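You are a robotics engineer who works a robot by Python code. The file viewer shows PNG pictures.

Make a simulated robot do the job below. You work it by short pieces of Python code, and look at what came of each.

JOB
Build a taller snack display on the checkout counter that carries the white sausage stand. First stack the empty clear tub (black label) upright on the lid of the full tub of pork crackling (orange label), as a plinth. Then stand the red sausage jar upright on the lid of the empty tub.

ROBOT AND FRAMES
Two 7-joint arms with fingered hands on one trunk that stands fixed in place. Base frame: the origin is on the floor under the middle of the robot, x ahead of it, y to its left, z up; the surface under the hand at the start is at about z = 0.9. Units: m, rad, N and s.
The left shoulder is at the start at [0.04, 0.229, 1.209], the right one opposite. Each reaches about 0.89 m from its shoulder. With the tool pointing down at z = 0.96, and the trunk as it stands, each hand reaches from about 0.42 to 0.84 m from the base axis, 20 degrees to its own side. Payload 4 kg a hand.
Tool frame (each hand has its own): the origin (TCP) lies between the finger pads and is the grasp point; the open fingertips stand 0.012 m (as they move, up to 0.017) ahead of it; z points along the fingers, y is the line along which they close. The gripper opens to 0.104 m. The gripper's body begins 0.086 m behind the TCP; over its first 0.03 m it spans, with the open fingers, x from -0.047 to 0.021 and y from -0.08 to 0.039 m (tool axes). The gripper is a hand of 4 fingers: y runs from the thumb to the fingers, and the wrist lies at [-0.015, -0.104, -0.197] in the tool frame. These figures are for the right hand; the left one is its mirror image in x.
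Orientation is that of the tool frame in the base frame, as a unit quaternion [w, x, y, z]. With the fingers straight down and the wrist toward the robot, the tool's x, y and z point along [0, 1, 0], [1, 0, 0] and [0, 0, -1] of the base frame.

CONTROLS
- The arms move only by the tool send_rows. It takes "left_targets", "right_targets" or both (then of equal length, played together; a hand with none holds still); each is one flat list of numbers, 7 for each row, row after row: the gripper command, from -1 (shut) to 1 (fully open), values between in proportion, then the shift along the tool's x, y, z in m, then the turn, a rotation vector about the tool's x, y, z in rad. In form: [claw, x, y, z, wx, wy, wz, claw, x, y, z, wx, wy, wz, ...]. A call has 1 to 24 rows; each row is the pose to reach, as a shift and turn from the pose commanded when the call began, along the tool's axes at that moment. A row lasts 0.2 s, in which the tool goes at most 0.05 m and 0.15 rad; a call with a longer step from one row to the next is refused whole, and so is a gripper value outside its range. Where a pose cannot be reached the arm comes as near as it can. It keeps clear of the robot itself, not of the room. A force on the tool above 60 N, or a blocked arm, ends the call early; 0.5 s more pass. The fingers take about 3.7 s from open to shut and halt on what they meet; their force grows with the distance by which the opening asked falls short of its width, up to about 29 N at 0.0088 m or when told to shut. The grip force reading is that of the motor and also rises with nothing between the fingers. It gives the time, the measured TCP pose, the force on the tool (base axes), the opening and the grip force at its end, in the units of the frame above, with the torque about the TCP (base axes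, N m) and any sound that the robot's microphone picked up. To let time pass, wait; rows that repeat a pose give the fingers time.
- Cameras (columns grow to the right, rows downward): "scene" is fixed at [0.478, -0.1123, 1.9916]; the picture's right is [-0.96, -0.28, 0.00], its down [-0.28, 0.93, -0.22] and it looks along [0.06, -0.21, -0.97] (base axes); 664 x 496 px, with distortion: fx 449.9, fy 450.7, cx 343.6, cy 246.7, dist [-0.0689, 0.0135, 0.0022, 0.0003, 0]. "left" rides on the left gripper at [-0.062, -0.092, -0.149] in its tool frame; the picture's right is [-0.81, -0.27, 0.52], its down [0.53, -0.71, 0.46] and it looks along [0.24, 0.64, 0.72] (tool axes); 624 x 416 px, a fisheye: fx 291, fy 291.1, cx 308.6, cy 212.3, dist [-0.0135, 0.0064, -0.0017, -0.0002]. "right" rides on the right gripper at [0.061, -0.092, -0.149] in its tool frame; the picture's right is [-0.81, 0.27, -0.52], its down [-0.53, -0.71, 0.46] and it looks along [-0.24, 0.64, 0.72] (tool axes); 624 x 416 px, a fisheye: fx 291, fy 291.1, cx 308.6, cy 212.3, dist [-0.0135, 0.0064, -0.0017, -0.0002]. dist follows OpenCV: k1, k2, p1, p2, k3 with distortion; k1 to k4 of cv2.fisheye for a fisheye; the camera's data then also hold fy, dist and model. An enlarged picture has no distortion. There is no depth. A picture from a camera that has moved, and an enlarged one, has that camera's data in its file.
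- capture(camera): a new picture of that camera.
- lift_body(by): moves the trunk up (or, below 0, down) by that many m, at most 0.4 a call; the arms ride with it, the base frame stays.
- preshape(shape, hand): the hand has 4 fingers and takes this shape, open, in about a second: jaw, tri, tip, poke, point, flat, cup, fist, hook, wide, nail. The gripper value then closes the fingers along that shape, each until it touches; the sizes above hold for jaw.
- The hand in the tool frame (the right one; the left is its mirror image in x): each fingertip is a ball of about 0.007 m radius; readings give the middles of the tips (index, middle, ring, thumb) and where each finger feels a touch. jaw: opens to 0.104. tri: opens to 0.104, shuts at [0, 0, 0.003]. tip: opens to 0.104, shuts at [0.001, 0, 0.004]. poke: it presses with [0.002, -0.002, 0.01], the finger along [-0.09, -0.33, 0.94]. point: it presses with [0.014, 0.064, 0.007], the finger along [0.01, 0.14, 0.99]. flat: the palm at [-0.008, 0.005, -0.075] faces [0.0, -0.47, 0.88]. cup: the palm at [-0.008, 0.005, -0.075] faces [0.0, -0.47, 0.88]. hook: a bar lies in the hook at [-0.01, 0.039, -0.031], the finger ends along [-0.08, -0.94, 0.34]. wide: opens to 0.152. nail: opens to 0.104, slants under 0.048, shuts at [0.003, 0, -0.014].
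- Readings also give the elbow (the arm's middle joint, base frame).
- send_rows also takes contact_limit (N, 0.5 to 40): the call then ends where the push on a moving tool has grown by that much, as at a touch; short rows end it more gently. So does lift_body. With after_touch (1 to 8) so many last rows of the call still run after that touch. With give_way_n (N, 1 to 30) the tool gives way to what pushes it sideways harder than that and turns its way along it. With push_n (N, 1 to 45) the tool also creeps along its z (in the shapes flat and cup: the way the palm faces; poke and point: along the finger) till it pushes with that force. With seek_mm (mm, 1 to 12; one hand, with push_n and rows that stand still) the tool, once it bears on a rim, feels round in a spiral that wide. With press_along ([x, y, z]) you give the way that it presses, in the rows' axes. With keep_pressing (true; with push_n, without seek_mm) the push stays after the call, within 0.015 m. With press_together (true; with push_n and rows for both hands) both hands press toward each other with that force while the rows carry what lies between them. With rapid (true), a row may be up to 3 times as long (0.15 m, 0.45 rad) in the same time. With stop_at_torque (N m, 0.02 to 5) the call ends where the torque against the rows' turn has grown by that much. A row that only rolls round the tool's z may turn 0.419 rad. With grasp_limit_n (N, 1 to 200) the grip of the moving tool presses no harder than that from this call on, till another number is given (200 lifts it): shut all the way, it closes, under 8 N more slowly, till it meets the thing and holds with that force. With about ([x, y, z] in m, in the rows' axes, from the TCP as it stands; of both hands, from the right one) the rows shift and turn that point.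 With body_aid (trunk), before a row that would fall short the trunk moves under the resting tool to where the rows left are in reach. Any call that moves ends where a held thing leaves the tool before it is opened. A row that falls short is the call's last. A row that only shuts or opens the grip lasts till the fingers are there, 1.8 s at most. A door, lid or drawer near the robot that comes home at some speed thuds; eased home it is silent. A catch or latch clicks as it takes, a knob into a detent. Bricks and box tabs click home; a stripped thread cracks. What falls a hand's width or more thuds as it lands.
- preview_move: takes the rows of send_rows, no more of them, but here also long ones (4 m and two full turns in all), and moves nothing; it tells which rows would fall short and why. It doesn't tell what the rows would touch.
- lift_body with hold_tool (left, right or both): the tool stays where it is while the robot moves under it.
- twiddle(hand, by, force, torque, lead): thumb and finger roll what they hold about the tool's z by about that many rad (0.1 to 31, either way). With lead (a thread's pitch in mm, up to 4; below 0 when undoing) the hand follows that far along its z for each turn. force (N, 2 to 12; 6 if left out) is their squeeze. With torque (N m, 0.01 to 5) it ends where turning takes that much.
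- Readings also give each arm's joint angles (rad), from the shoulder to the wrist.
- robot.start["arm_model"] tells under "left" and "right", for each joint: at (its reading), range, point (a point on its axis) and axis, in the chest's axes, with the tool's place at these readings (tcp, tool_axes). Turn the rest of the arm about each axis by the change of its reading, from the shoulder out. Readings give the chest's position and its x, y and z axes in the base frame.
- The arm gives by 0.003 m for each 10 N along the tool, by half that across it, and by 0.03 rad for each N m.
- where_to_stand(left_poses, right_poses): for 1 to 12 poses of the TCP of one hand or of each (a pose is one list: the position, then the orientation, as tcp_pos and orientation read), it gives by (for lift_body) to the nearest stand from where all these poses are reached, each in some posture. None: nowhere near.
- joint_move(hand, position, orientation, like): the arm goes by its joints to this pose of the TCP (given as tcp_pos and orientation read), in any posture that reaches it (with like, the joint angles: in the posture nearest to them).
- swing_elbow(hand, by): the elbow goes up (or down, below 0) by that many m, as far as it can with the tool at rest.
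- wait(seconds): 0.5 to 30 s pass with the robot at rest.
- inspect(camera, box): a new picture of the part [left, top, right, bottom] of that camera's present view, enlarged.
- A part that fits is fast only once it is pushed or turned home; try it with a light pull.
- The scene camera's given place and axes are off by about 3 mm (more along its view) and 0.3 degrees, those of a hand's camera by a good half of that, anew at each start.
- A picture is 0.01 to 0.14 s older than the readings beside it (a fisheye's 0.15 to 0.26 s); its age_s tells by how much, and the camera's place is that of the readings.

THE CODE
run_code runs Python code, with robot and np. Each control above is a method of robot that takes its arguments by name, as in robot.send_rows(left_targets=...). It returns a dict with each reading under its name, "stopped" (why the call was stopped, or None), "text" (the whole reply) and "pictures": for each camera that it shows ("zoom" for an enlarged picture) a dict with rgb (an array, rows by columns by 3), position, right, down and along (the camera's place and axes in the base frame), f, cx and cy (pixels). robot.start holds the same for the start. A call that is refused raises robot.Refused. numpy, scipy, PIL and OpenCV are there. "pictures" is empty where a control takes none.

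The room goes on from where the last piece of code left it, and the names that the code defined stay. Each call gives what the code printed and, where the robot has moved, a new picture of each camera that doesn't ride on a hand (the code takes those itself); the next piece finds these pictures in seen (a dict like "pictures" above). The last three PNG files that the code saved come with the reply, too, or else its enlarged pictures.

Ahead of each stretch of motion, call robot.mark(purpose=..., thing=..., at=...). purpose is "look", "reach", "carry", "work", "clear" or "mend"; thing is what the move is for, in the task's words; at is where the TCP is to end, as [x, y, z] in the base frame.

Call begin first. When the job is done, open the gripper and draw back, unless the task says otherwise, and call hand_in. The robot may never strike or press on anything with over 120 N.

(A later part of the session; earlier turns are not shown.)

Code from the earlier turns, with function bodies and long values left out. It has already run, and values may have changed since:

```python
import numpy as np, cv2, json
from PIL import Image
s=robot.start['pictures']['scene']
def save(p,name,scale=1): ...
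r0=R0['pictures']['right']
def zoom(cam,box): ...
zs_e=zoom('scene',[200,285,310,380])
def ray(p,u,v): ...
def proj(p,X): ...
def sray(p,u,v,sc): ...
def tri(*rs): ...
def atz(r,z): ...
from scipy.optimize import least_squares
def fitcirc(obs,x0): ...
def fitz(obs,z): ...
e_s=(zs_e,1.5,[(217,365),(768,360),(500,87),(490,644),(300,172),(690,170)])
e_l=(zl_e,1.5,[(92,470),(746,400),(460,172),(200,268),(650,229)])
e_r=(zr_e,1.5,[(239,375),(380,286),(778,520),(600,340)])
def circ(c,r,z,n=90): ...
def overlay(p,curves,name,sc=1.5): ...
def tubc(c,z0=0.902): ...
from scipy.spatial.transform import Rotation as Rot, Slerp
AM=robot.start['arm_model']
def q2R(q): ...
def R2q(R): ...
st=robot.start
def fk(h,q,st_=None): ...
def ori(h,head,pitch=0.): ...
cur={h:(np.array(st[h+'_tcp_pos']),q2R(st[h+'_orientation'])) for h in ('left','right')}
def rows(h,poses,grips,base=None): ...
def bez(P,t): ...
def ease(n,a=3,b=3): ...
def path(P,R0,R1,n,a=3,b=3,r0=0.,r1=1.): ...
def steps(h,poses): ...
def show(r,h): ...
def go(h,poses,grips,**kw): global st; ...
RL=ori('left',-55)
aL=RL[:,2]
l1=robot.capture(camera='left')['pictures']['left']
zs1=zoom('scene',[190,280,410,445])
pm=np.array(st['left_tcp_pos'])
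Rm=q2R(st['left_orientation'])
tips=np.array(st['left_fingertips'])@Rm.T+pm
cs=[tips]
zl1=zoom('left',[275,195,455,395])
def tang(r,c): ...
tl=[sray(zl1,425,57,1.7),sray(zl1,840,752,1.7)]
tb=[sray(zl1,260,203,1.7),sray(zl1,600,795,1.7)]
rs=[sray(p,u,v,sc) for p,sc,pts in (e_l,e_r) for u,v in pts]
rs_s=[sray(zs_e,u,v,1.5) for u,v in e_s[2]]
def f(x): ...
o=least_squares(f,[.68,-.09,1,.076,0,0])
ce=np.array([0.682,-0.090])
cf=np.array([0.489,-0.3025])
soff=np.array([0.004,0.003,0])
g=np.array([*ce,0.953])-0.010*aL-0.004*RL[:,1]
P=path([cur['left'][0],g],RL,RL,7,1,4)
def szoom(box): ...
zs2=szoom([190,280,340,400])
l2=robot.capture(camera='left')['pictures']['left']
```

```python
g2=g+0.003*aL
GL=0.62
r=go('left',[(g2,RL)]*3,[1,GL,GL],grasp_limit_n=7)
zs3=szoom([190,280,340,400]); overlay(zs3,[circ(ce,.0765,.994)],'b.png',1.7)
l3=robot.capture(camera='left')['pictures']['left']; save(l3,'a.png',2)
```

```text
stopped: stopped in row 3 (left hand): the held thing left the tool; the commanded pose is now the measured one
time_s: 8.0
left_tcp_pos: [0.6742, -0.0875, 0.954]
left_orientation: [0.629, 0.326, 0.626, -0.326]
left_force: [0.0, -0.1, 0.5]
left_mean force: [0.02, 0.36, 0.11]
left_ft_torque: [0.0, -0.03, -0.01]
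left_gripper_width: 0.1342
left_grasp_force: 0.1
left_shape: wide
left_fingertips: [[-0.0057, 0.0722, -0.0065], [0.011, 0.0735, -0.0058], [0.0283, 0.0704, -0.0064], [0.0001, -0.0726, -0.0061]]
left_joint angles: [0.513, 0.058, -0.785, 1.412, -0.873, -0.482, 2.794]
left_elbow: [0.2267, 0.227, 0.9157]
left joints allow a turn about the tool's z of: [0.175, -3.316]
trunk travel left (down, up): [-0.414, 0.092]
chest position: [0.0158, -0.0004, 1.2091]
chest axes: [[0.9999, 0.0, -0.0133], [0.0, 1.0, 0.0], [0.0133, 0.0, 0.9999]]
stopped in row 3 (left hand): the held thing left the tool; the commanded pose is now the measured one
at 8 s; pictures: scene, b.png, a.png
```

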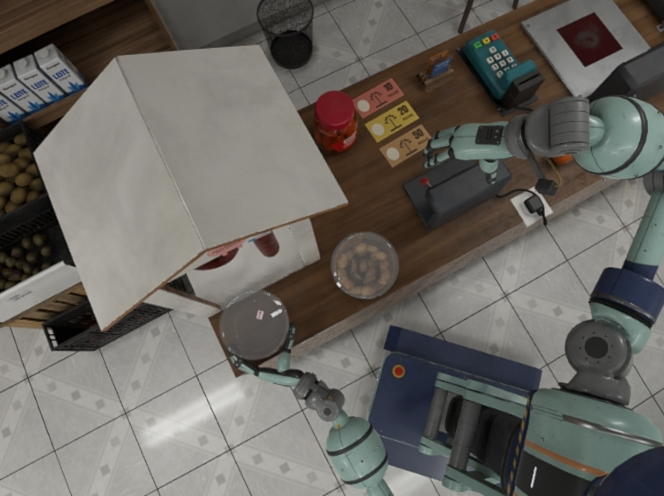

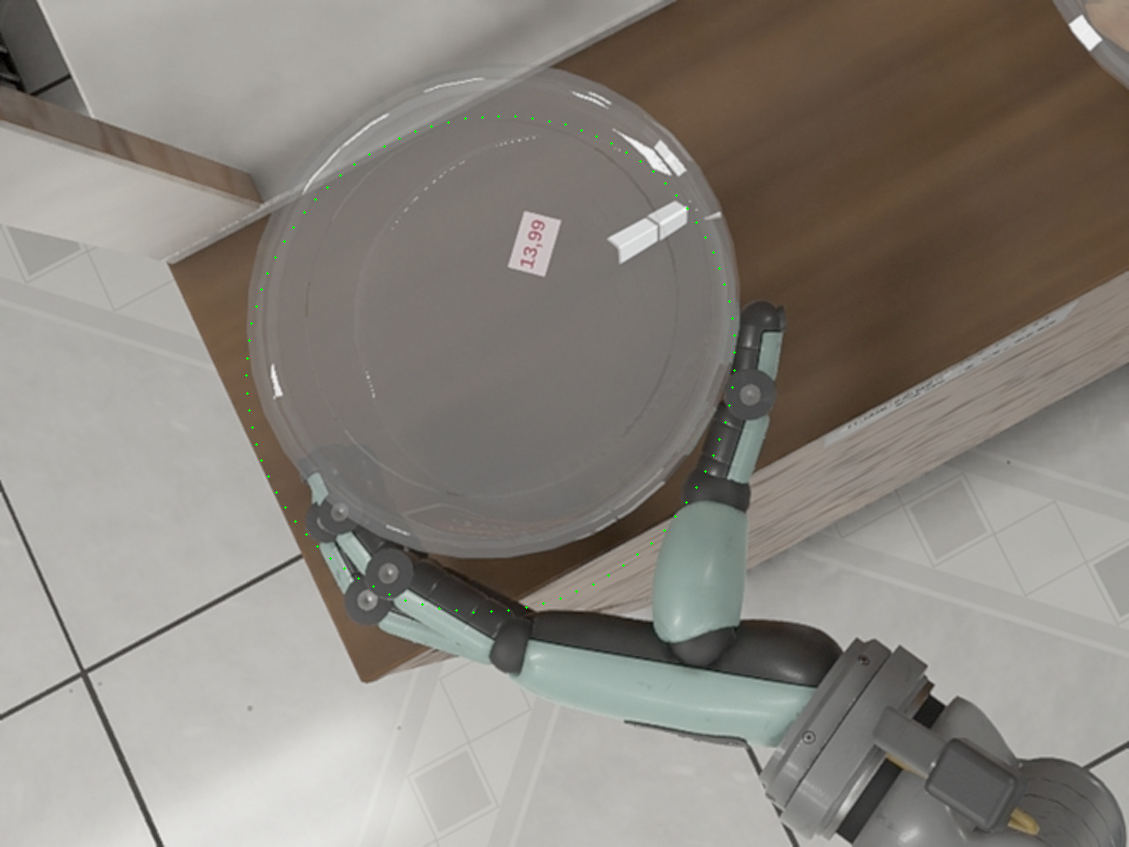

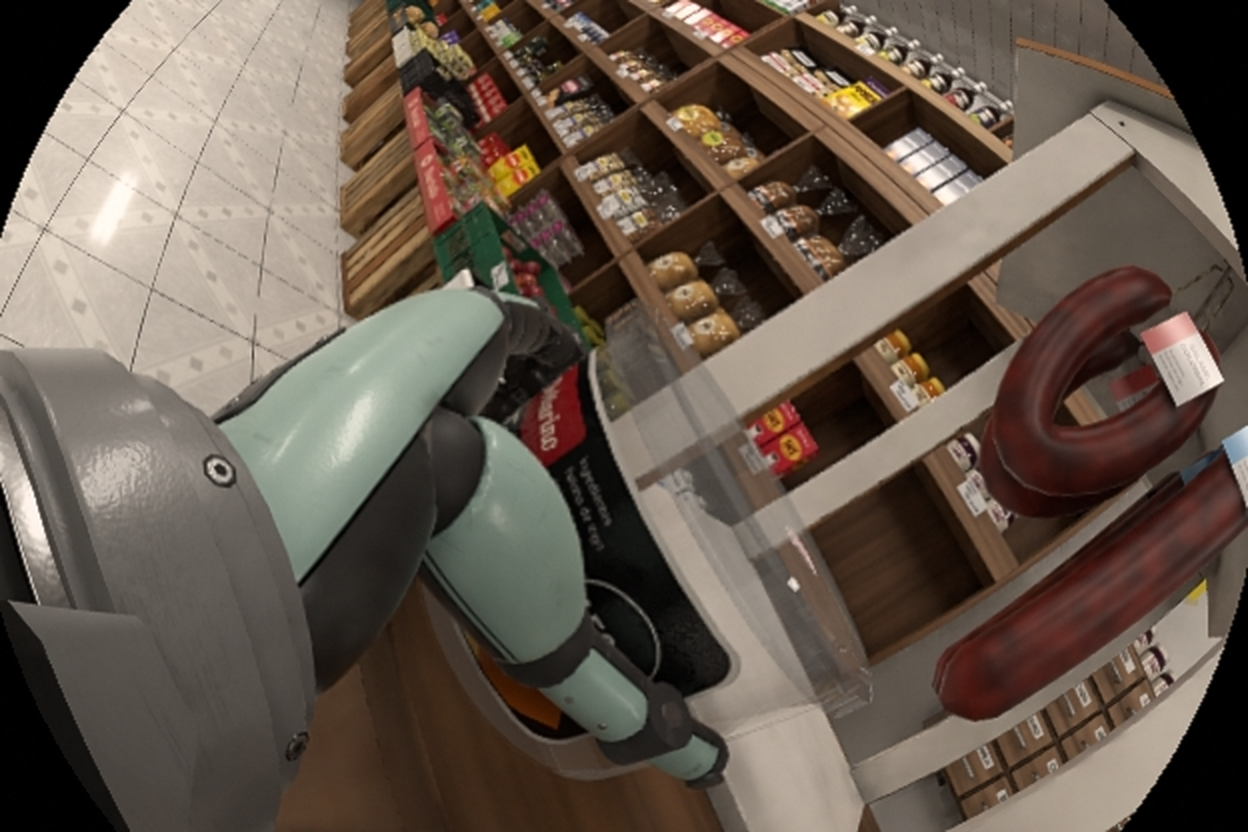

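```python
print(robot.preview_move(left_targets=[GL,0,0,0,0,0,0])['text'])
pm=np.array(st['left_tcp_pos']);Rm=q2R(st['left_orientation'])
tips=np.array(st['left_fingertips'])@Rm.T+pm; print(tips)
c,e=fitz([(zs3,1.7,[(248,310),(740,300),(495,64),(490,557),(320,140),(670,137),(670,483)])],0.993); print(c,e)
print('tool',Rm.T@(np.array([*c[:2],.954])-pm))
print('tip radial',np.hypot(*(tips[:,:2]-c[:2]).T))
za=szoom([265,310,310,365]); zb=szoom([215,330,265,380]); 
overlay(za,[circ(c,.0685,.954,200)],'a.png',1.5); overlay(zb,[circ(c,.069,.96,200)],'b.png',1.5)
zc=zoom('left',[225,135,345,255]); overlay(zc,[],'c.png',1.5)
```

```text
every row is in reach
left fingertips at the last pose, as now bent (base frame): [[0.728, -0.041, 0.96], [0.73, -0.043, 0.943], [0.726, -0.042, 0.927], [0.611, -0.123, 0.954]]
[[ 0.7295 -0.0407  0.9598]
 [ 0.731  -0.0405  0.9431]
 [ 0.7282 -0.0418  0.9258]
 [ 0.6113 -0.1242  0.9537]]
[ 0.6865 -0.1053  0.0774] 0.0013137303499598518
tool [ 0.0001 -0.0001  0.0216]
tip radial [0.0776 0.0786 0.0759 0.0776]
at 8 s; pictures: scene, a.png, b.png, c.png
```

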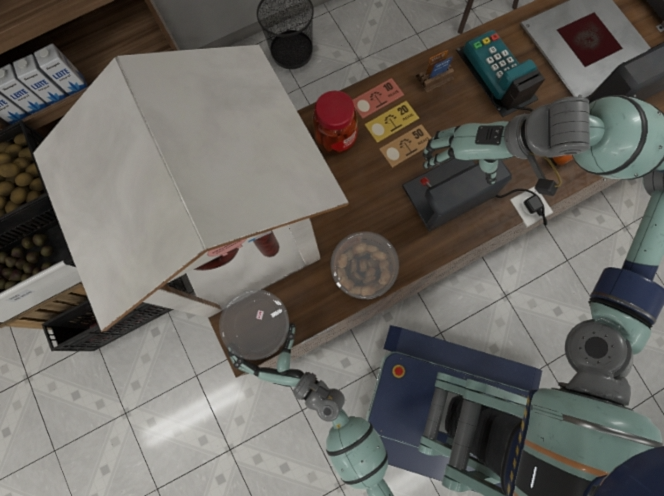

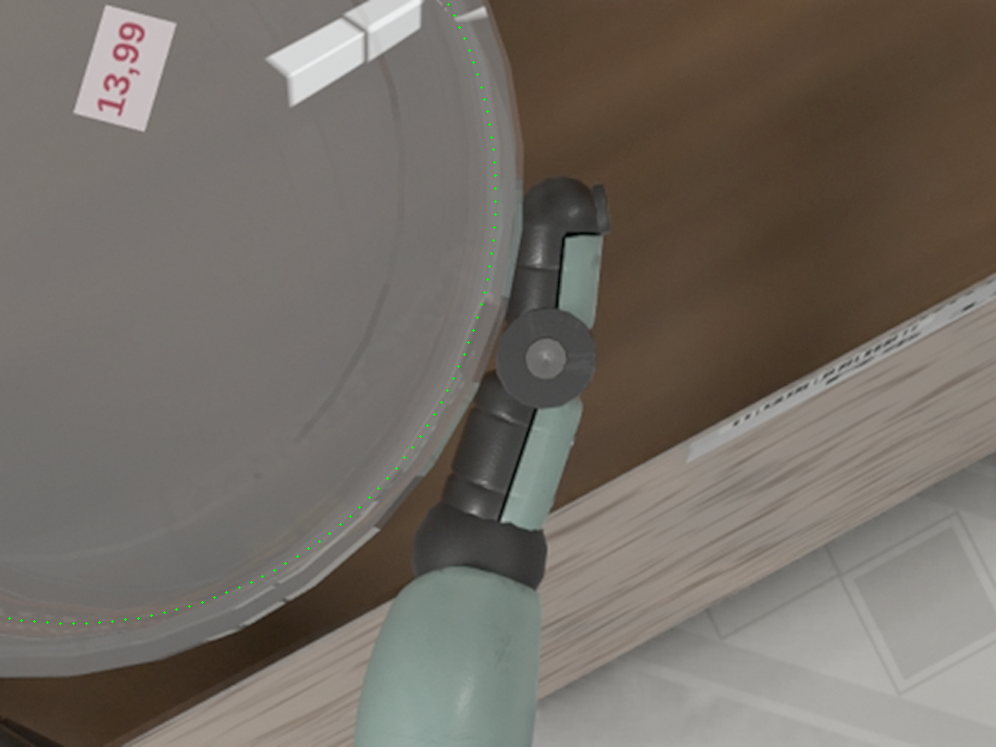

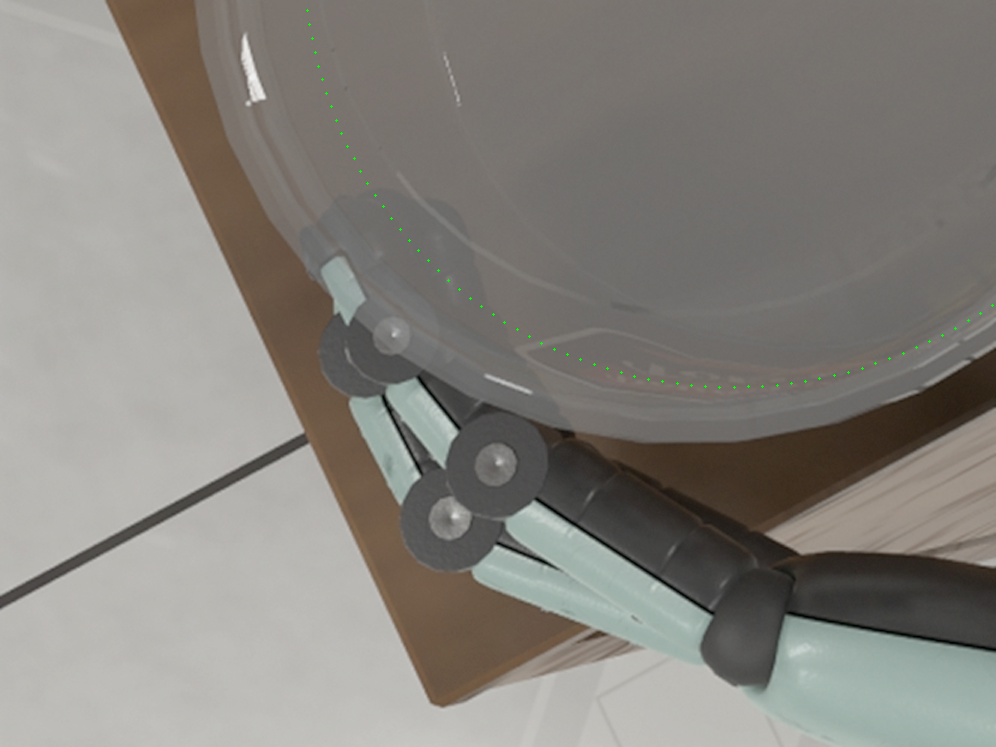

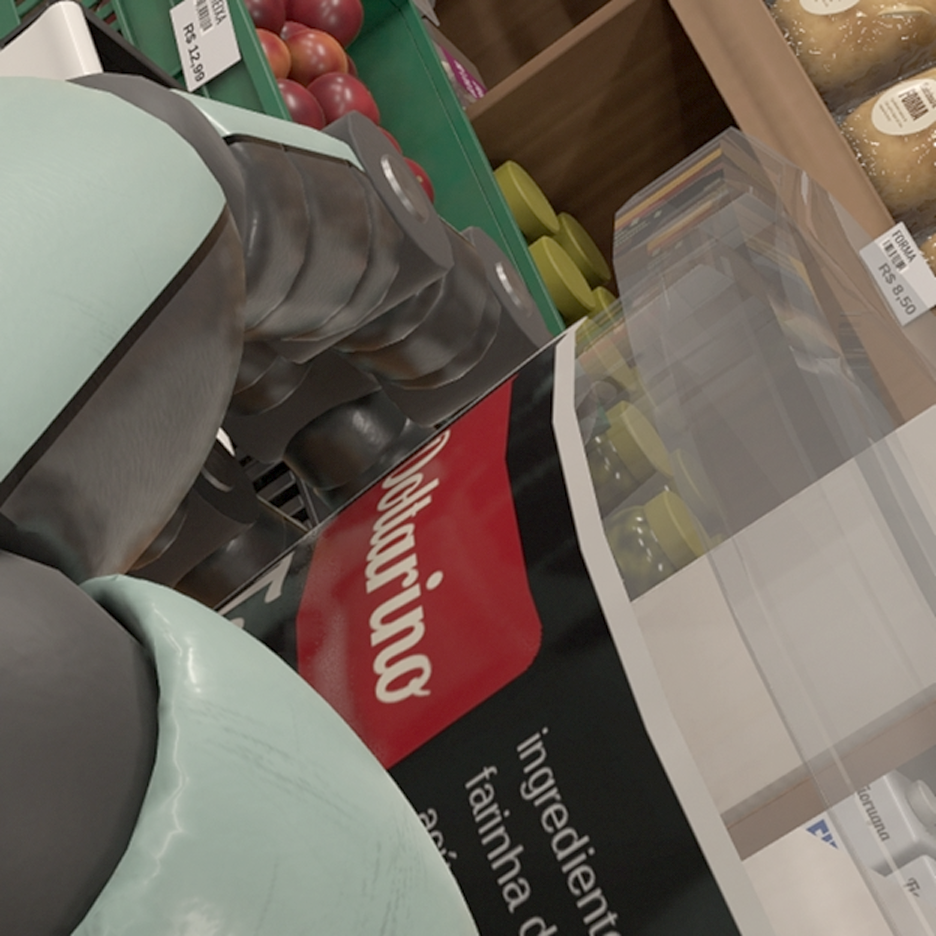

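```python
p0,R0_=cur['left']
g3=p0+0.004*aL+0.002*RL[:,1]
robot.mark(purpose='mend',thing='empty clear tub (black label)',at=[*map(float,g3)])
GL=0.60
r=go('left',[(g3,R0_)]*3,[GL,GL,GL],grasp_limit_n=7)
zs4=szoom([190,280,340,400]); overlay(zs4,[circ(c,.0765,.994)],'b.png',1.7)
l4=robot.capture(camera='left')['pictures']['left']; save(l4,'a.png',2)
```

```text
stopped: None
time_s: 8.9
left_tcp_pos: [0.6763, -0.0889, 0.9543]
left_orientation: [0.629, 0.326, 0.626, -0.326]
left_force: [0.9, -0.7, -0.1]
left_mean force: [-0.22, -0.36, -0.05]
left_ft_torque: [-0.03, 0.0, -0.01]
left_gripper_width: 0.1266
left_grasp_force: 7.0
left_shape: wide
left_fingertips: [[-0.006, 0.0684, -0.0037], [0.0114, 0.0693, -0.002], [0.0272, 0.0671, -0.0053], [-0.0005, -0.0686, -0.0043]]
left_touch: [[-0.0069, 0.0641, -0.002], [0.0112, 0.0629, 0.0004], [0.0271, 0.0613, -0.0017], [-0.0014, -0.0627, -0.0044]]
left_joint angles: [0.52, 0.047, -0.782, 1.391, -0.88, -0.475, 2.8]
left_elbow: [0.2301, 0.2234, 0.9227]
left joints allow a turn about the tool's z of: [0.0, -3.142]
trunk travel left (down, up): [-0.414, 0.092]
chest position: [0.0158, -0.0005, 1.2091]
chest axes: [[0.9999, 0.0, -0.0133], [0.0, 1.0, 0.0], [0.0133, 0.0, 0.9999]]
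at 9 s; pictures: scene, b.png, a.png
```

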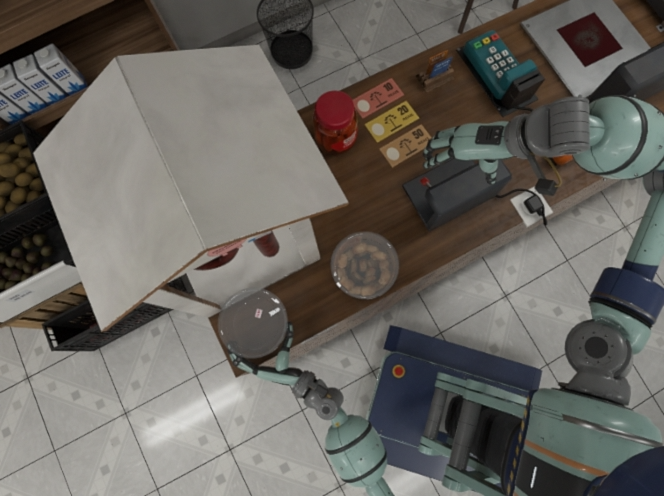

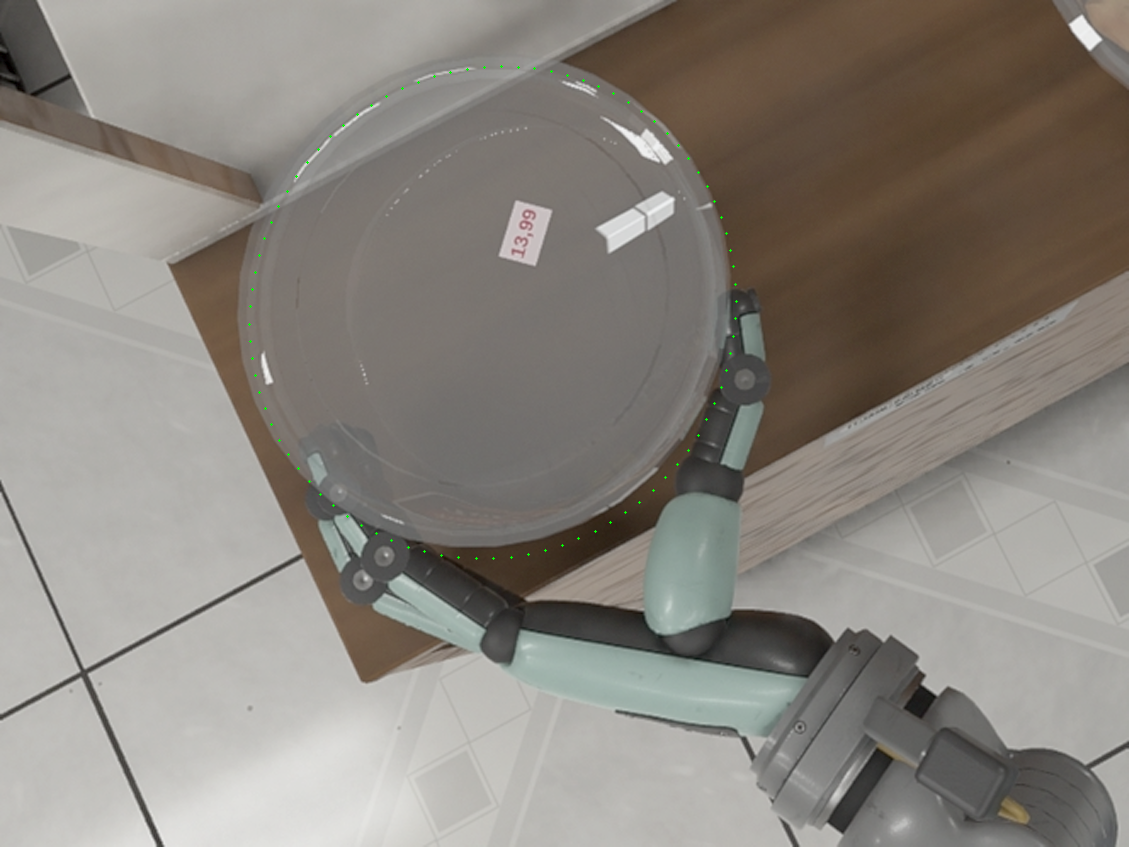

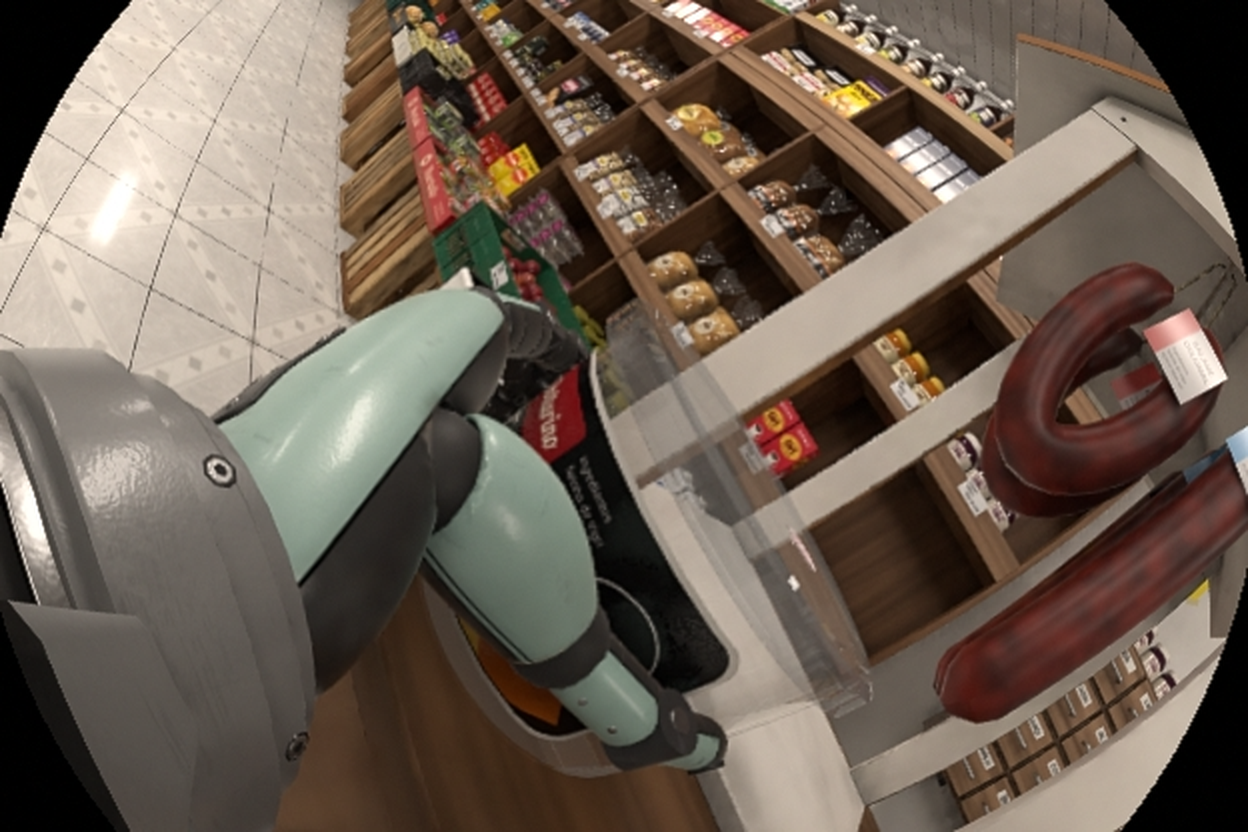

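```python
zl4=zoom('left',[225,135,445,400])
p0,R0_=cur['left']; pick_meas=np.array(st['left_tcp_pos'])
robot.mark(purpose='carry',thing='empty clear tub (black label)',at=[0.479,-0.284,1.05])
P=path([p0,p0+[-0.002,0.002,0.02]],R0_,R0_,4,2,1)
r=go('left',P,GL)
zs5=szoom([190,280,340,400]); save(zs5,'b.png',1.7)
zl5=zoom('left',[225,135,445,400])
Image.fromarray(np.hstack([zl4['rgb'],zl5['rgb']])).save('a.png')
```

```text
stopped: None
time_s: 10.2
left_tcp_pos: [0.6769, -0.0859, 0.9733]
left_orientation: [0.629, 0.326, 0.626, -0.326]
left_force: [0.4, 0.9, 0.2]
left_ft_torque: [0.03, 0.02, 0.02]
left_gripper_width: 0.1239
left_grasp_force: 6.8
left_shape: wide
left_fingertips: [[-0.0059, 0.0664, -0.0029], [0.0113, 0.0681, -0.0024], [0.0272, 0.0671, -0.0053], [0.0003, -0.067, -0.0032]]
left_touch: [[-0.0063, 0.0629, -0.001], [0.0106, 0.0623, 0.0002], [0.0269, 0.0607, -0.003], [-0.0016, -0.0611, -0.0032]]
left_joint angles: [0.545, 0.073, -0.801, 1.452, -0.778, -0.524, 2.726]
left_elbow: [0.2379, 0.2306, 0.9263]
left joints allow a turn about the tool's z of: [0.175, -2.793]
trunk travel left (down, up): [-0.414, 0.092]
chest position: [0.0159, -0.0005, 1.2091]
chest axes: [[0.9999, 0.0, -0.0134], [0.0, 1.0, 0.0001], [0.0134, -0.0001, 0.9999]]
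at 10 s; pictures: scene, b.png, a.png
```

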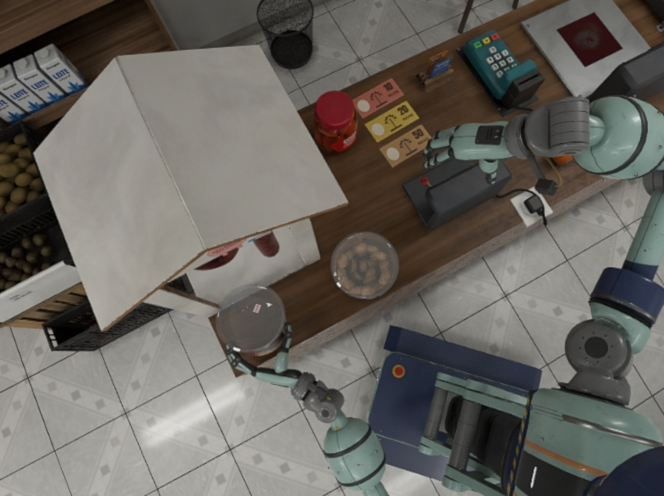

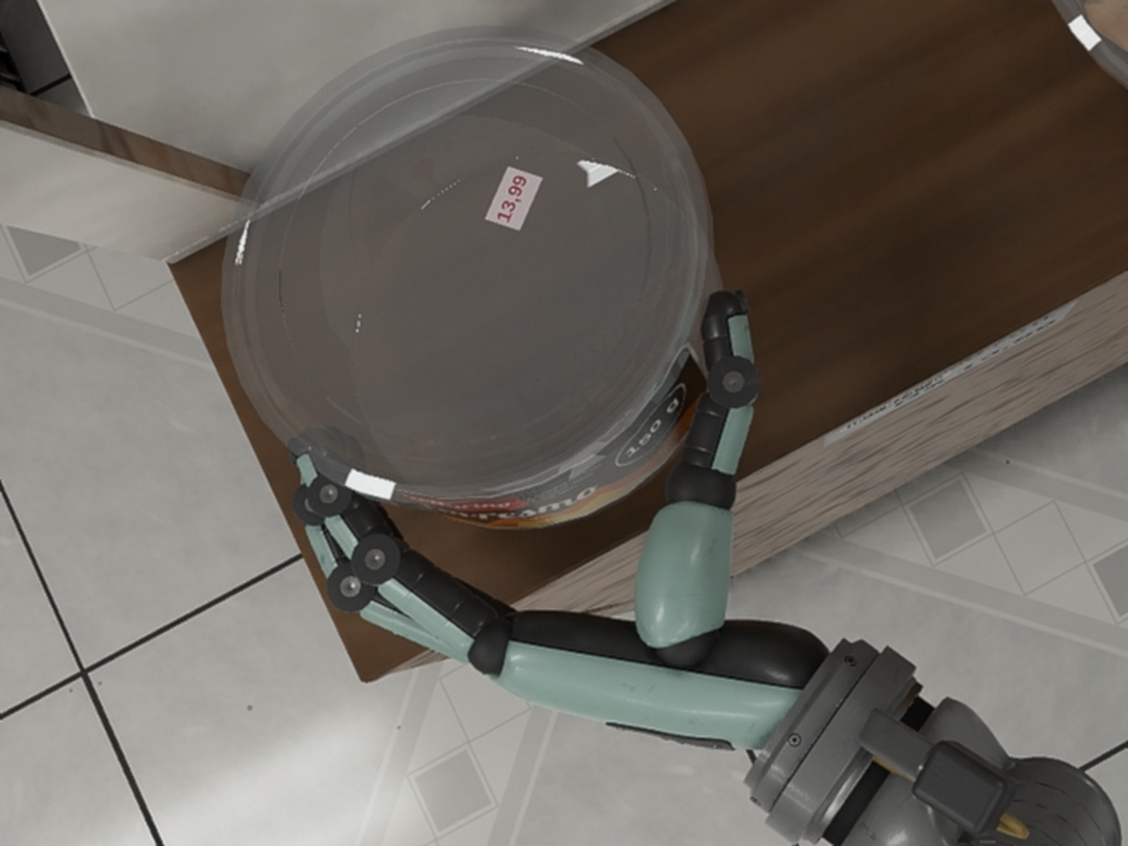

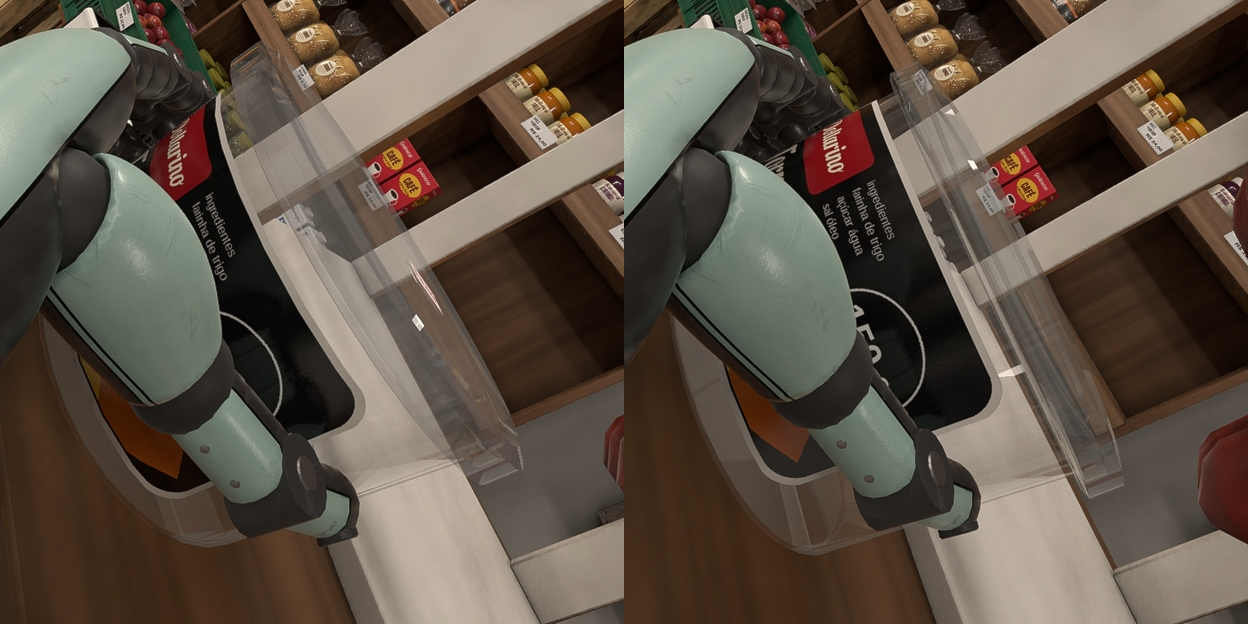

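```python
def Rz(d): return Rot.from_euler('z',d,degrees=True).as_matrix()
def hd(d): return np.array([np.cos(np.radians(d)),np.sin(np.radians(d)),0])
def rpose(c,nh,z,gap=0.,d=0.06):
    R=ori('right',nh-28.1)
    return (np.array([*c,z])-d*hd(nh-90)-gap*hd(nh),R)
def lpose(c,h,z,dz=0.023): 
    R=ori('left',h); return (np.array([*c,z])-dz*R[:,2],R)
c1=np.array([0.676,-0.092])
for lh,nh,dl in ((-75,70,0),(-70,72,0),(-70,75,-5),(-65,75,-5)):
    Lp=[lpose(c1,lh,.954)]*4+[lpose(c1+[-.02,.02],lh,1.07),lpose(cf,lh+dl,1.07),lpose(cf,lh+dl,1.05)]
    Rp=[rpose(c1+[-.1,-.03],nh,1.15,.03),rpose(c1,nh,1.05,.03),rpose(c1,nh,.958,.02),rpose(c1,nh,.958),rpose(c1+[-.02,.02],nh,1.074),rpose(cf,nh+dl,1.074),rpose(cf,nh+dl,1.054)]
    print(lh,nh,robot.preview_move(left_targets=rows('left',Lp,GL),right_targets=rows('right',Rp,1))['text'])
print(st['text'])
```

```text
-75 70 right hand would fall short: row 1, 2, 6 (row 1: joint 4 at its end (1 is at the shoulder); short by 0.146 m and 0.681 rad; another posture of the arm reaches the last pose; with body_aid the robot looks for a place from which the rows are in reach)
left fingertips at the last pose, as now bent (base frame): [[0.546, -0.259, 1.056], [0.547, -0.259, 1.039], [0.545, -0.257, 1.023], [0.416, -0.293, 1.05]]
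right fingertips at the last pose, as now bent (base frame): [[0.473, -0.322, 1.061], [0.475, -0.322, 1.044], [0.472, -0.325, 1.027], [0.394, -0.235, 1.056]]
-70 72 right hand would fall short: row 1, 2, 6 (row 1: joint 4 at its end (1 is at the shoulder); short by 0.135 m and 0.628 rad; another posture of the arm reaches the last pose; with body_aid the robot looks for a place from which the rows are in reach)
left fingertips at the last pose, as now bent (base frame): [[0.542, -0.254, 1.056], [0.543, -0.254, 1.039], [0.541, -0.252, 1.023], [0.416, -0.299, 1.05]]
right fingertips at the last pose, as now bent (base frame): [[0.474, -0.323, 1.061], [0.475, -0.323, 1.044], [0.472, -0.325, 1.027], [0.392, -0.239, 1.056]]
-70 75 right hand would fall short: row 1, 6 (row 1: joint 4 at its end (1 is at the shoulder); short by 0.118 m and 0.541 rad; another posture of the arm reaches the last pose; with body_aid the robot looks for a place from which the rows are in reach)
left fingertips at the last pose, as now bent (base frame): [[0.546, -0.259, 1.056], [0.547, -0.259, 1.039], [0.545, -0.257, 1.023], [0.416, -0.293, 1.05]]
right fingertips at the last pose, as now bent (base frame): [[0.473, -0.322, 1.061], [0.475, -0.322, 1.044], [0.472, -0.325, 1.027], [0.394, -0.235, 1.056]]
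-65 75 right hand would fall short: row 1, 6 (row 1: joint 4 at its end (1 is at the shoulder); short by 0.118 m and 0.541 rad; another posture of the arm reaches the last pose; with body_aid the robot looks for a place from which the rows are in reach)
left fingertips at the last pose, as now bent (base frame): [[0.542, -0.254, 1.056], [0.543, -0.254, 1.039], [0.541, -0.252, 1.023], [0.416, -0.299, 1.05]]
right fingertips at the last pose, as now bent (base frame): [[0.473, -0.322, 1.061], [0.475, -0.322, 1.044], [0.472, -0.325, 1.027], [0.394, -0.235, 1.056]]
time_s: 10.2
left_tcp_pos: [0.6769, -0.0859, 0.9733]
left_orientation: [0.629, 0.326, 0.626, -0.326]
left_force: [0.4, 0.9, 0.2]
left_ft_torque: [0.03, 0.02, 0.02]
left_gripper_width: 0.1239
left_grasp_force: 6.8
left_shape: wide
left_fingertips: [[-0.0059, 0.0664, -0.0029], [0.0113, 0.0681, -0.0024], [0.0272, 0.0671, -0.0053], [0.0003, -0.067, -0.0032]]
left_touch: [[-0.0063, 0.0629, -0.001], [0.0106, 0.0623, 0.0002], [0.0269, 0.0607, -0.003], [-0.0016, -0.0611, -0.0032]]
left_joint angles: [0.545, 0.073, -0.801, 1.452, -0.778, -0.524, 2.726]
left_elbow: [0.2379, 0.2306, 0.9263]
right_tcp_pos: [0.3727, -0.4681, 1.2382]
right_orientation: [-0.005, 0.71, 0.705, 0.002]
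right_force: [0.3, -0.3, 0.0]
right_ft_torque: [0.01, -0.03, 0.01]
right_gripper_width: 0.104
right_grasp_force: 0.0
right_shape: jaw
right_fingertips: [[0.0062, 0.0578, 0.0028], [-0.0109, 0.059, 0.0042], [-0.0279, 0.0586, -0.0005], [0.0001, -0.0592, 0.0019]]
right_joint angles: [0.981, 1.84, -0.351, 2.023, 1.798, -1.447, 0.361]
right_elbow: [-0.0132, -0.5645, 1.2789]
left joints allow a turn about the tool's z of: [0.175, -2.793]
trunk travel left (down, up): [-0.414, 0.092]
chest position: [0.0159, -0.0005, 1.2091]
chest axes: [[0.9999, 0.0, -0.0134], [0.0, 1.0, 0.0001], [0.0134, -0.0001, 0.9999]]
at 10 s; pictures: scene
```

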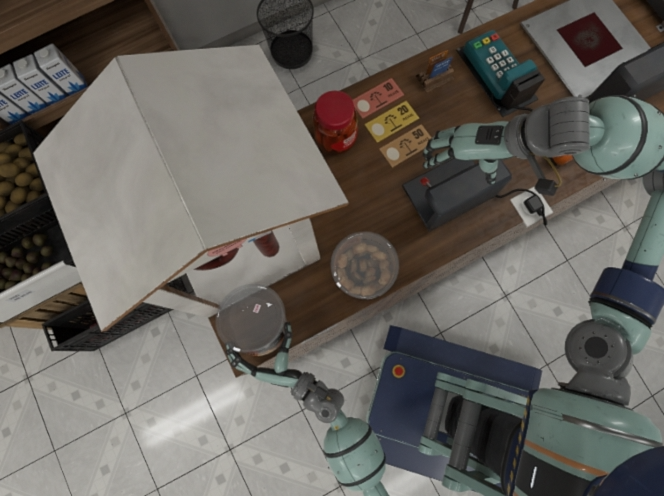

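```python
def chest_fix(st_,dz=0):
    C=np.array(st_['chest axes']).T
    C2=Rot.from_rotvec(2*Rot.from_matrix(C).as_rotvec()).as_matrix()
    return {'chest axes':C2.T,'chest position':np.array(st_['chest position'])*[2,1,1]+[0,0,dz]}
for h in ('left','right'):
    p,R,pts=fk(h,st[h+'_joint angles'],chest_fix(st)); print(h,p,st[h+'_tcp_pos'],pts[3],st[h+'_elbow'], R.T@(pts[5]-p))
q=np.array(st['right_joint angles'])
for q4 in (2.0,2.2,2.3,2.4,2.5):
    q[3]=q4; p,R,pts=fk('right',q,chest_fix(st)); print(q4,np.linalg.norm(pts[5]-pts[1]))
def ik(h,pose,q0,ch,elz=None,w=0.02):
    lo,hi=np.array(AM[h]['range']).T
    q0=np.clip(q0,lo+.031,hi-.031)
    def f(q):
        p,R,pts=fk(h,q,ch)
        e=[*(p-pose[0])*3,*Rot.from_matrix(R@pose[1].T).as_rotvec(),*(w*(q-q0))]
        if elz is not None: e.append(0.3*(pts[3][2]-elz))
        return e
    o=least_squares(f,q0,bounds=(lo+.03,hi-.03)); return o.x,np.abs(o.fun[:6]).max(),fk(h,o.x,ch)[2]
def rpose(c,nh,z,gap=0.,d=0.06,pitch=0.,roll=0.):
    n=hd(nh); f=hd(nh-90)
    Q=Rot.from_rotvec(n*np.radians(pitch)).as_matrix()
    R=Q@ori('right',nh-28.1); p=np.array([*c,z])-d*(Q@f)-gap*n
    Q2=Rot.from_rotvec(f*np.radians(roll)).as_matrix(); pc=np.array([*c,z])-(0.069+gap)*n
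    return (pc+Q2@(p-pc),Q2@R)
ch=chest_fix(st)
qs=np.array([0.5,0.4,-0.9,1.7,-0.8,-0.6,0])
for nm,cc,z in (('pick',c1,.958),('place',cf,1.07)):
  for nh in (55,70,85):
    for pt in (0,20):
        q,e,pts=ik('right',rpose(cc,nh,z,pitch=pt),np.array(st['right_joint angles']),ch,elz=1.0,w=0.003)
        print(nm,nh,pt,q.round(2),round(e,4),'elbow',pts[3].round(3),'wrist',pts[5].round(3))
```

```text
left [ 0.6757 -0.0865  0.9748] [0.6769, -0.0859, 0.9733] [0.2488 0.2319 0.9224] [0.2379, 0.2306, 0.9263] [ 0.0149 -0.1045 -0.1972]
right [ 0.372  -0.4687  1.2386] [0.3727, -0.4681, 1.2382] [ 0.0047 -0.5643  1.2789] [-0.0132, -0.5645, 1.2789] [-0.0151 -0.1045 -0.1972]
2.0 0.40851669739896224
2.2 0.35454121180867126
2.3 0.3262190191021836
2.4 0.29710820302945756
2.5 0.26729025982907756
pick 55 0 [ 0.04 -0.37 -0.19  1.74  1.9   0.38 -0.74] 0.0004 elbow [ 0.095 -0.099  0.891] wrist [ 0.404 -0.054  0.943]
pick 55 20 [ 0.71  0.4  -1.09  1.9  -0.38 -1.44  2.97] 0.0007 elbow [ 0.277 -0.339  0.967] wrist [ 0.412 -0.059  1.028]
pick 70 0 [ 0.78  0.62 -1.38  1.84  2.39  1.11  0.13] 0.0 elbow [ 0.266 -0.406  0.999] wrist [ 0.403 -0.125  0.943]
pick 70 20 [ 0.75  0.62 -1.13  1.98 -0.21 -1.14  2.96] 0.0001 elbow [ 0.264 -0.408  0.999] wrist [ 0.412 -0.129  1.028]
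pick 85 0 [ 0.67  0.74 -1.19  1.82  2.29  0.65  0.19] 0.0 elbow [ 0.23  -0.442  0.999] wrist [ 0.421 -0.195  0.943]
pick 85 20 [ 0.64  0.73 -0.94  1.96  0.04 -0.75  2.67] 0.0001 elbow [ 0.231 -0.44   0.998] wrist [ 0.431 -0.196  1.028]
place 55 0 [-0.26  0.95 -0.35  2.48  2.28  1.04 -0.1 ] 0.0775 elbow [ 0.027 -0.504  1.   ] wrist [ 0.243 -0.272  1.016]
place 55 20 [ 0.36  1.34 -0.83  2.48  2.83  1.17  0.18] 0.1825 elbow [ 0.109 -0.559  1.12 ] wrist [ 0.282 -0.298  1.074]
place 70 0 [ 1.79  1.62 -2.54  2.48  2.15  0.98  0.54] 0.0352 elbow [ 0.06  -0.574  1.184] wrist [ 0.23  -0.35   1.038]
place 70 20 [ 1.    1.73 -1.44  2.48  2.83  0.6   0.37] 0.0984 elbow [ 0.038 -0.574  1.225] wrist [ 0.261 -0.38   1.111]
place 85 0 [ 2.07  1.98 -2.54  2.41  1.96  0.29  0.69] 0.0056 elbow [-0.039 -0.553  1.131] wrist [ 0.233 -0.407  1.058]
place 85 20 [ 1.11  1.87 -1.49  2.48  2.83  0.27  0.33] 0.012 elbow [-0.006 -0.568  1.244] wrist [ 0.245 -0.41   1.133]
at 10 s; pictures: none, as the robot has not moved
```

```python
def seg(a,b,n=30): return np.linspace(a,b,n)
def sd(sp,df,z): return np.array([(sp+df)/2,(sp-df)/2,z])   # from x+y, x-y
def boxpts(s0,s1,d0,d1,z0,z1,step=0.012):
    S,D,Z=np.meshgrid(np.linspace(s0,s1,max(2,int(abs(s1-s0)/1.414/step)+1)),np.linspace(d0,d1,max(2,int(abs(d1-d0)/1.414/step)+1)),np.linspace(z0,z1,max(2,int(abs(z1-z0)/step)+1)))
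    return np.stack([(S+D)/2,(S-D)/2,Z],-1).reshape(-1,3)
def cylpts(c,r,z0,z1): return np.vstack([circ(c,r,z,48) for z in np.arange(z0,z1+.001,.01)]+[circ(c,rr,z1,36) for rr in np.arange(0.005,r,.012)])
roof=boxpts(0.207,0.825,0.878,1.35,0,0); roof[:,2]=1.285+(0.309-np.abs(roof[:,0]+roof[:,1]-0.516))/0.309*0.11
env={'roof':roof,'postR':boxpts(0.299,0.36,0.903,0.925,0.9,1.31),'postL':boxpts(0.67,0.731,0.903,0.925,0.9,1.31),'postRB':boxpts(0.299,0.36,1.29,1.31,0.9,1.31),
 'gable':boxpts(0.299,0.731,0.897,0.91,1.26,1.32),'standbase':boxpts(0.299,0.731,0.903,1.31,0.915,0.915),'saus':boxpts(0.39,0.66,0.935,1.2,1.03,1.26),
 'counter':boxpts(-1.0,0.728,0.681,1.39,0.903,0.903),'cfront':boxpts(-1.0,0.728,0.681,0.682,0.6,0.903),'device':boxpts(-0.37,-0.08,0.80,0.94,0.9,1.048),'full':cylpts(cf,.077,.9,.998),'jar':cylpts([.657,-.624],.056,.9,1.06)}
for nm,uv,z in (('plug',(1068,405),.96),('sign',(878,125),.97),('orange',(1125,315),.96),('card',(1045,160),1.0)):
    p=atz(sray(s,*uv,2),z); print(nm,p)
print(tri(sray(s,880,135,2),sray(r0,812,728,2)))
env['plug']=cylpts(atz(sray(s,1068,405,2),.96),.04,.9,.98)
env['sign']=cylpts(atz(sray(s,872,160,2),.92),.055,.9,1.01)
env['orange']=cylpts(atz(sray(s,1125,305,2),.95),.04,.9,.99)
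env['card']=cylpts(atz(sray(s,1045,160,2),1.0),.06,.9,1.04)
from scipy.spatial import cKDTree
def mk(): 
    global KD; KD={k:cKDTree(v) for k,v in env.items()}
mk()
def handpts(shape,h='right'):
    S=[]
    for x in (0.008,-0.011,-0.03):
        if shape=='flat': ch_=[(-0.045,-0.115),(0.029,-0.076),(0.107,-0.02)]
        else: ch_=[(-0.045,-0.115),(0.029,-0.076),(0.072,-0.053),(0.085,-0.014)]
        for i,(a,b) in enumerate(zip(ch_,ch_[1:])):
            for p in seg([x,*a],[x,*b],7): S.append([*p,0.017 if i==0 else 0.01])
    th=[0.042,0.04,-0.055] if shape=='flat' else [0,-0.083,-0.015]
    for p in seg([0.005,-0.025,-0.095],th,8): S.append([*p,0.012])
    for p in seg([-0.015,-0.055,-0.13],[-0.015,-0.104,-0.197],4): S.append([*p,0.038])
    S.append([0.068,-0.098,-0.157,0.022])
    S=np.array(S)
    if h=='left': S[:,0]*=-1
    return S
def clear(poses,shape,h='right',skip=()):
    H=handpts(shape,h); out={}
    for i,(p,R) in enumerate(poses):
        X=H[:,:3]@R.T+p
        for k,t in KD.items():
            if k in skip: continue
            d=(t.query(X)[0]-H[:,3]).min()
            if d<0.07 and (k not in out or d<out[k][0]): out[k]=(round(float(d),3),i)
    return out
WR=np.array([-0.015,-0.1045,-0.197])
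def wpath(pose0,pose1,mids,n,a=2,b=3,r0=0.,r1=1.):
    w0=pose0[0]+pose0[1]@WR; w1=pose1[0]+pose1[1]@WR
    return [(w-R@WR,R) for w,R in path([w0,*mids,w1],pose0[1],pose1[1],n,a,b,r0,r1)]
SH=np.array([0.056,-0.229,1.209])
env['empty']=np.vstack([cylpts(c1,.077,.986,.998),cylpts(c1,.069,.9,.98)]); mk()
for lh,nh,pt in ((-70,72,0),(-70,72,10),(-65,78,10),(-65,78,15)):
    tgt=rpose(c1,nh,.963,gap=.022,d=.045,pitch=pt); w1=tgt[0]+tgt[1]@WR
    Pr=wpath(cur['right'],tgt,[[0.29,-0.22,1.44],[w1[0]-.02,w1[1]+.03,1.25]],20,r0=0.1,r1=0.95)
    print(lh,nh,pt,w1,steps('right',Pr),min(np.linalg.norm(p+R@WR-SH) for p,R in Pr),clear(Pr,'flat'))
    Rp=Pr[1::2]+[rpose(c1,nh,.963,d=.045,pitch=pt),rpose((c1+cf)/2+[-.012,.012],nh,.99,d=.045,pitch=pt),rpose(cf,nh,.99,d=.045,pitch=pt),rpose(cf,nh,.967,d=.045,pitch=pt)]
    Lp=[lpose(c1,lh,.954)]*11+[lpose((c1+cf)/2+[-.012,.012],lh,.981),lpose(cf,lh,.981),lpose(cf,lh,.958)]
    print(robot.preview_move(left_targets=rows('left',Lp,GL),right_targets=rows('right',Rp,1))['text'].split('\n')[0])
```

```text
plug [ 0.1326 -0.5777  0.96  ]
sign [ 0.4471 -0.8819  0.97  ]
orange [ 0.0841 -0.7169  0.96  ]
card [ 0.2331 -0.8741  1.    ]
(array([ 0.4431, -0.8615,  0.9738]), [0.0034, 0.0034])
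-70 72 0 [ 0.412  -0.1603  0.948 ] (np.float64(0.0553255990189684), 0.11558648856909627) 0.30144339554132954 {'roof': (0.031, 4), 'postR': (0.055, 5), 'gable': (0.054, 5), 'empty': (-0.001, 16), 'saus': (0.044, 17), 'full': (0.036, 19), 'standbase': (0.017, 19), 'counter': (0.013, 19), 'cfront': (0.013, 19)}
every row is in reach
-70 72 10 [ 0.4128 -0.1606  0.9882] (np.float64(0.05186205056224419), 0.11502775807966767) 0.3031639609664296 {'roof': (0.033, 4), 'gable': (0.058, 5), 'postR': (0.055, 6), 'empty': (-0.001, 16), 'saus': (0.045, 16), 'standbase': (0.017, 19), 'counter': (0.014, 19), 'full': (0.036, 19), 'cfront': (0.033, 19)}
every row is in reach
-65 78 10 [ 0.4215 -0.1877  0.9882] (np.float64(0.05181161082304152), 0.11201398898450787) 0.30678275812894606 {'roof': (0.036, 4), 'postR': (0.056, 6), 'gable': (0.06, 5), 'empty': (-0.001, 16), 'saus': (0.04, 16), 'full': (0.013, 19), 'standbase': (0.011, 19), 'counter': (0.014, 19), 'cfront': (0.035, 19)}
every row is in reach
-65 78 15 [ 0.4245 -0.1884  1.008 ] (np.float64(0.050067076003658596), 0.11179126598301065) 0.3087318715644167 {'roof': (0.036, 4), 'postR': (0.056, 6), 'gable': (0.062, 5), 'empty': (-0.002, 15), 'saus': (0.041, 16), 'full': (0.013, 19), 'standbase': (0.013, 19), 'counter': (0.011, 19), 'cfront': (0.046, 19)}
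every row is in reach
at 10 s; pictures: scene
```

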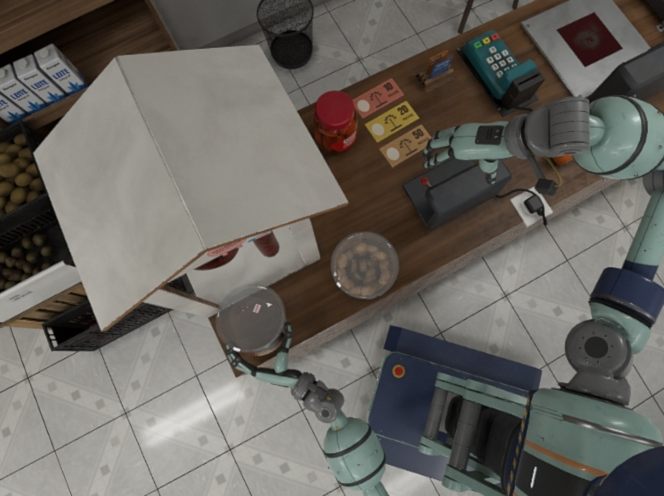

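```python
LH=-70
tL=lpose(c1,LH,0.9535,dz=0.024)
p0,R0_=cur['left']
robot.mark(purpose='mend',thing='empty clear tub (black label)',at=[*map(float,tL[0])])
P=path([p0,[p0[0]-0.002,p0[1]+0.004,0.9535],tL[0]],R0_,tL[1],7,1,2,r0=0.25)
print(steps('left',P))
r=go('left',P,GL)
zs6=szoom([190,280,340,400]); overlay(zs6,[circ(c1,.0765,.994)],'b.png',1.7)
zl6=zoom('left',[225,135,445,400])
Image.fromarray(np.hstack([zl4['rgb'],zl6['rgb']])).save('a.png')
```

```text
(np.float64(0.005697952102515189), 0.06387361382904924)
stopped: None
time_s: 12.1
left_tcp_pos: [0.6659, -0.0681, 0.9536]
left_orientation: [0.578, 0.404, 0.581, -0.406]
left_force: [1.3, 1.0, 0.4]
left_ft_torque: [0.01, -0.03, 0.01]
left_gripper_width: 0.1227
left_grasp_force: 2.8
left_shape: wide
left_fingertips: [[-0.0062, 0.0681, -0.0036], [0.0106, 0.067, -0.0007], [0.0281, 0.0677, -0.0041], [0.0003, -0.0677, -0.0031]]
left_touch: [[-0.0074, 0.061, -0.0019], [0.0104, 0.0617, 0.0017], -, [-0.0012, -0.0612, -0.0012]]
left_joint angles: [0.599, 0.241, -0.857, 1.422, -0.538, -0.213, 2.684]
left_elbow: [0.2489, 0.2882, 0.9388]
left joints allow a turn about the tool's z of: [1.222, -2.443]
trunk travel left (down, up): [-0.414, 0.092]
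chest position: [0.0159, -0.0005, 1.2095]
chest axes: [[0.9999, 0.0, -0.0134], [0.0, 1.0, 0.0001], [0.0134, -0.0001, 0.9999]]
at 12 s; pictures: scene, b.png, a.png
```

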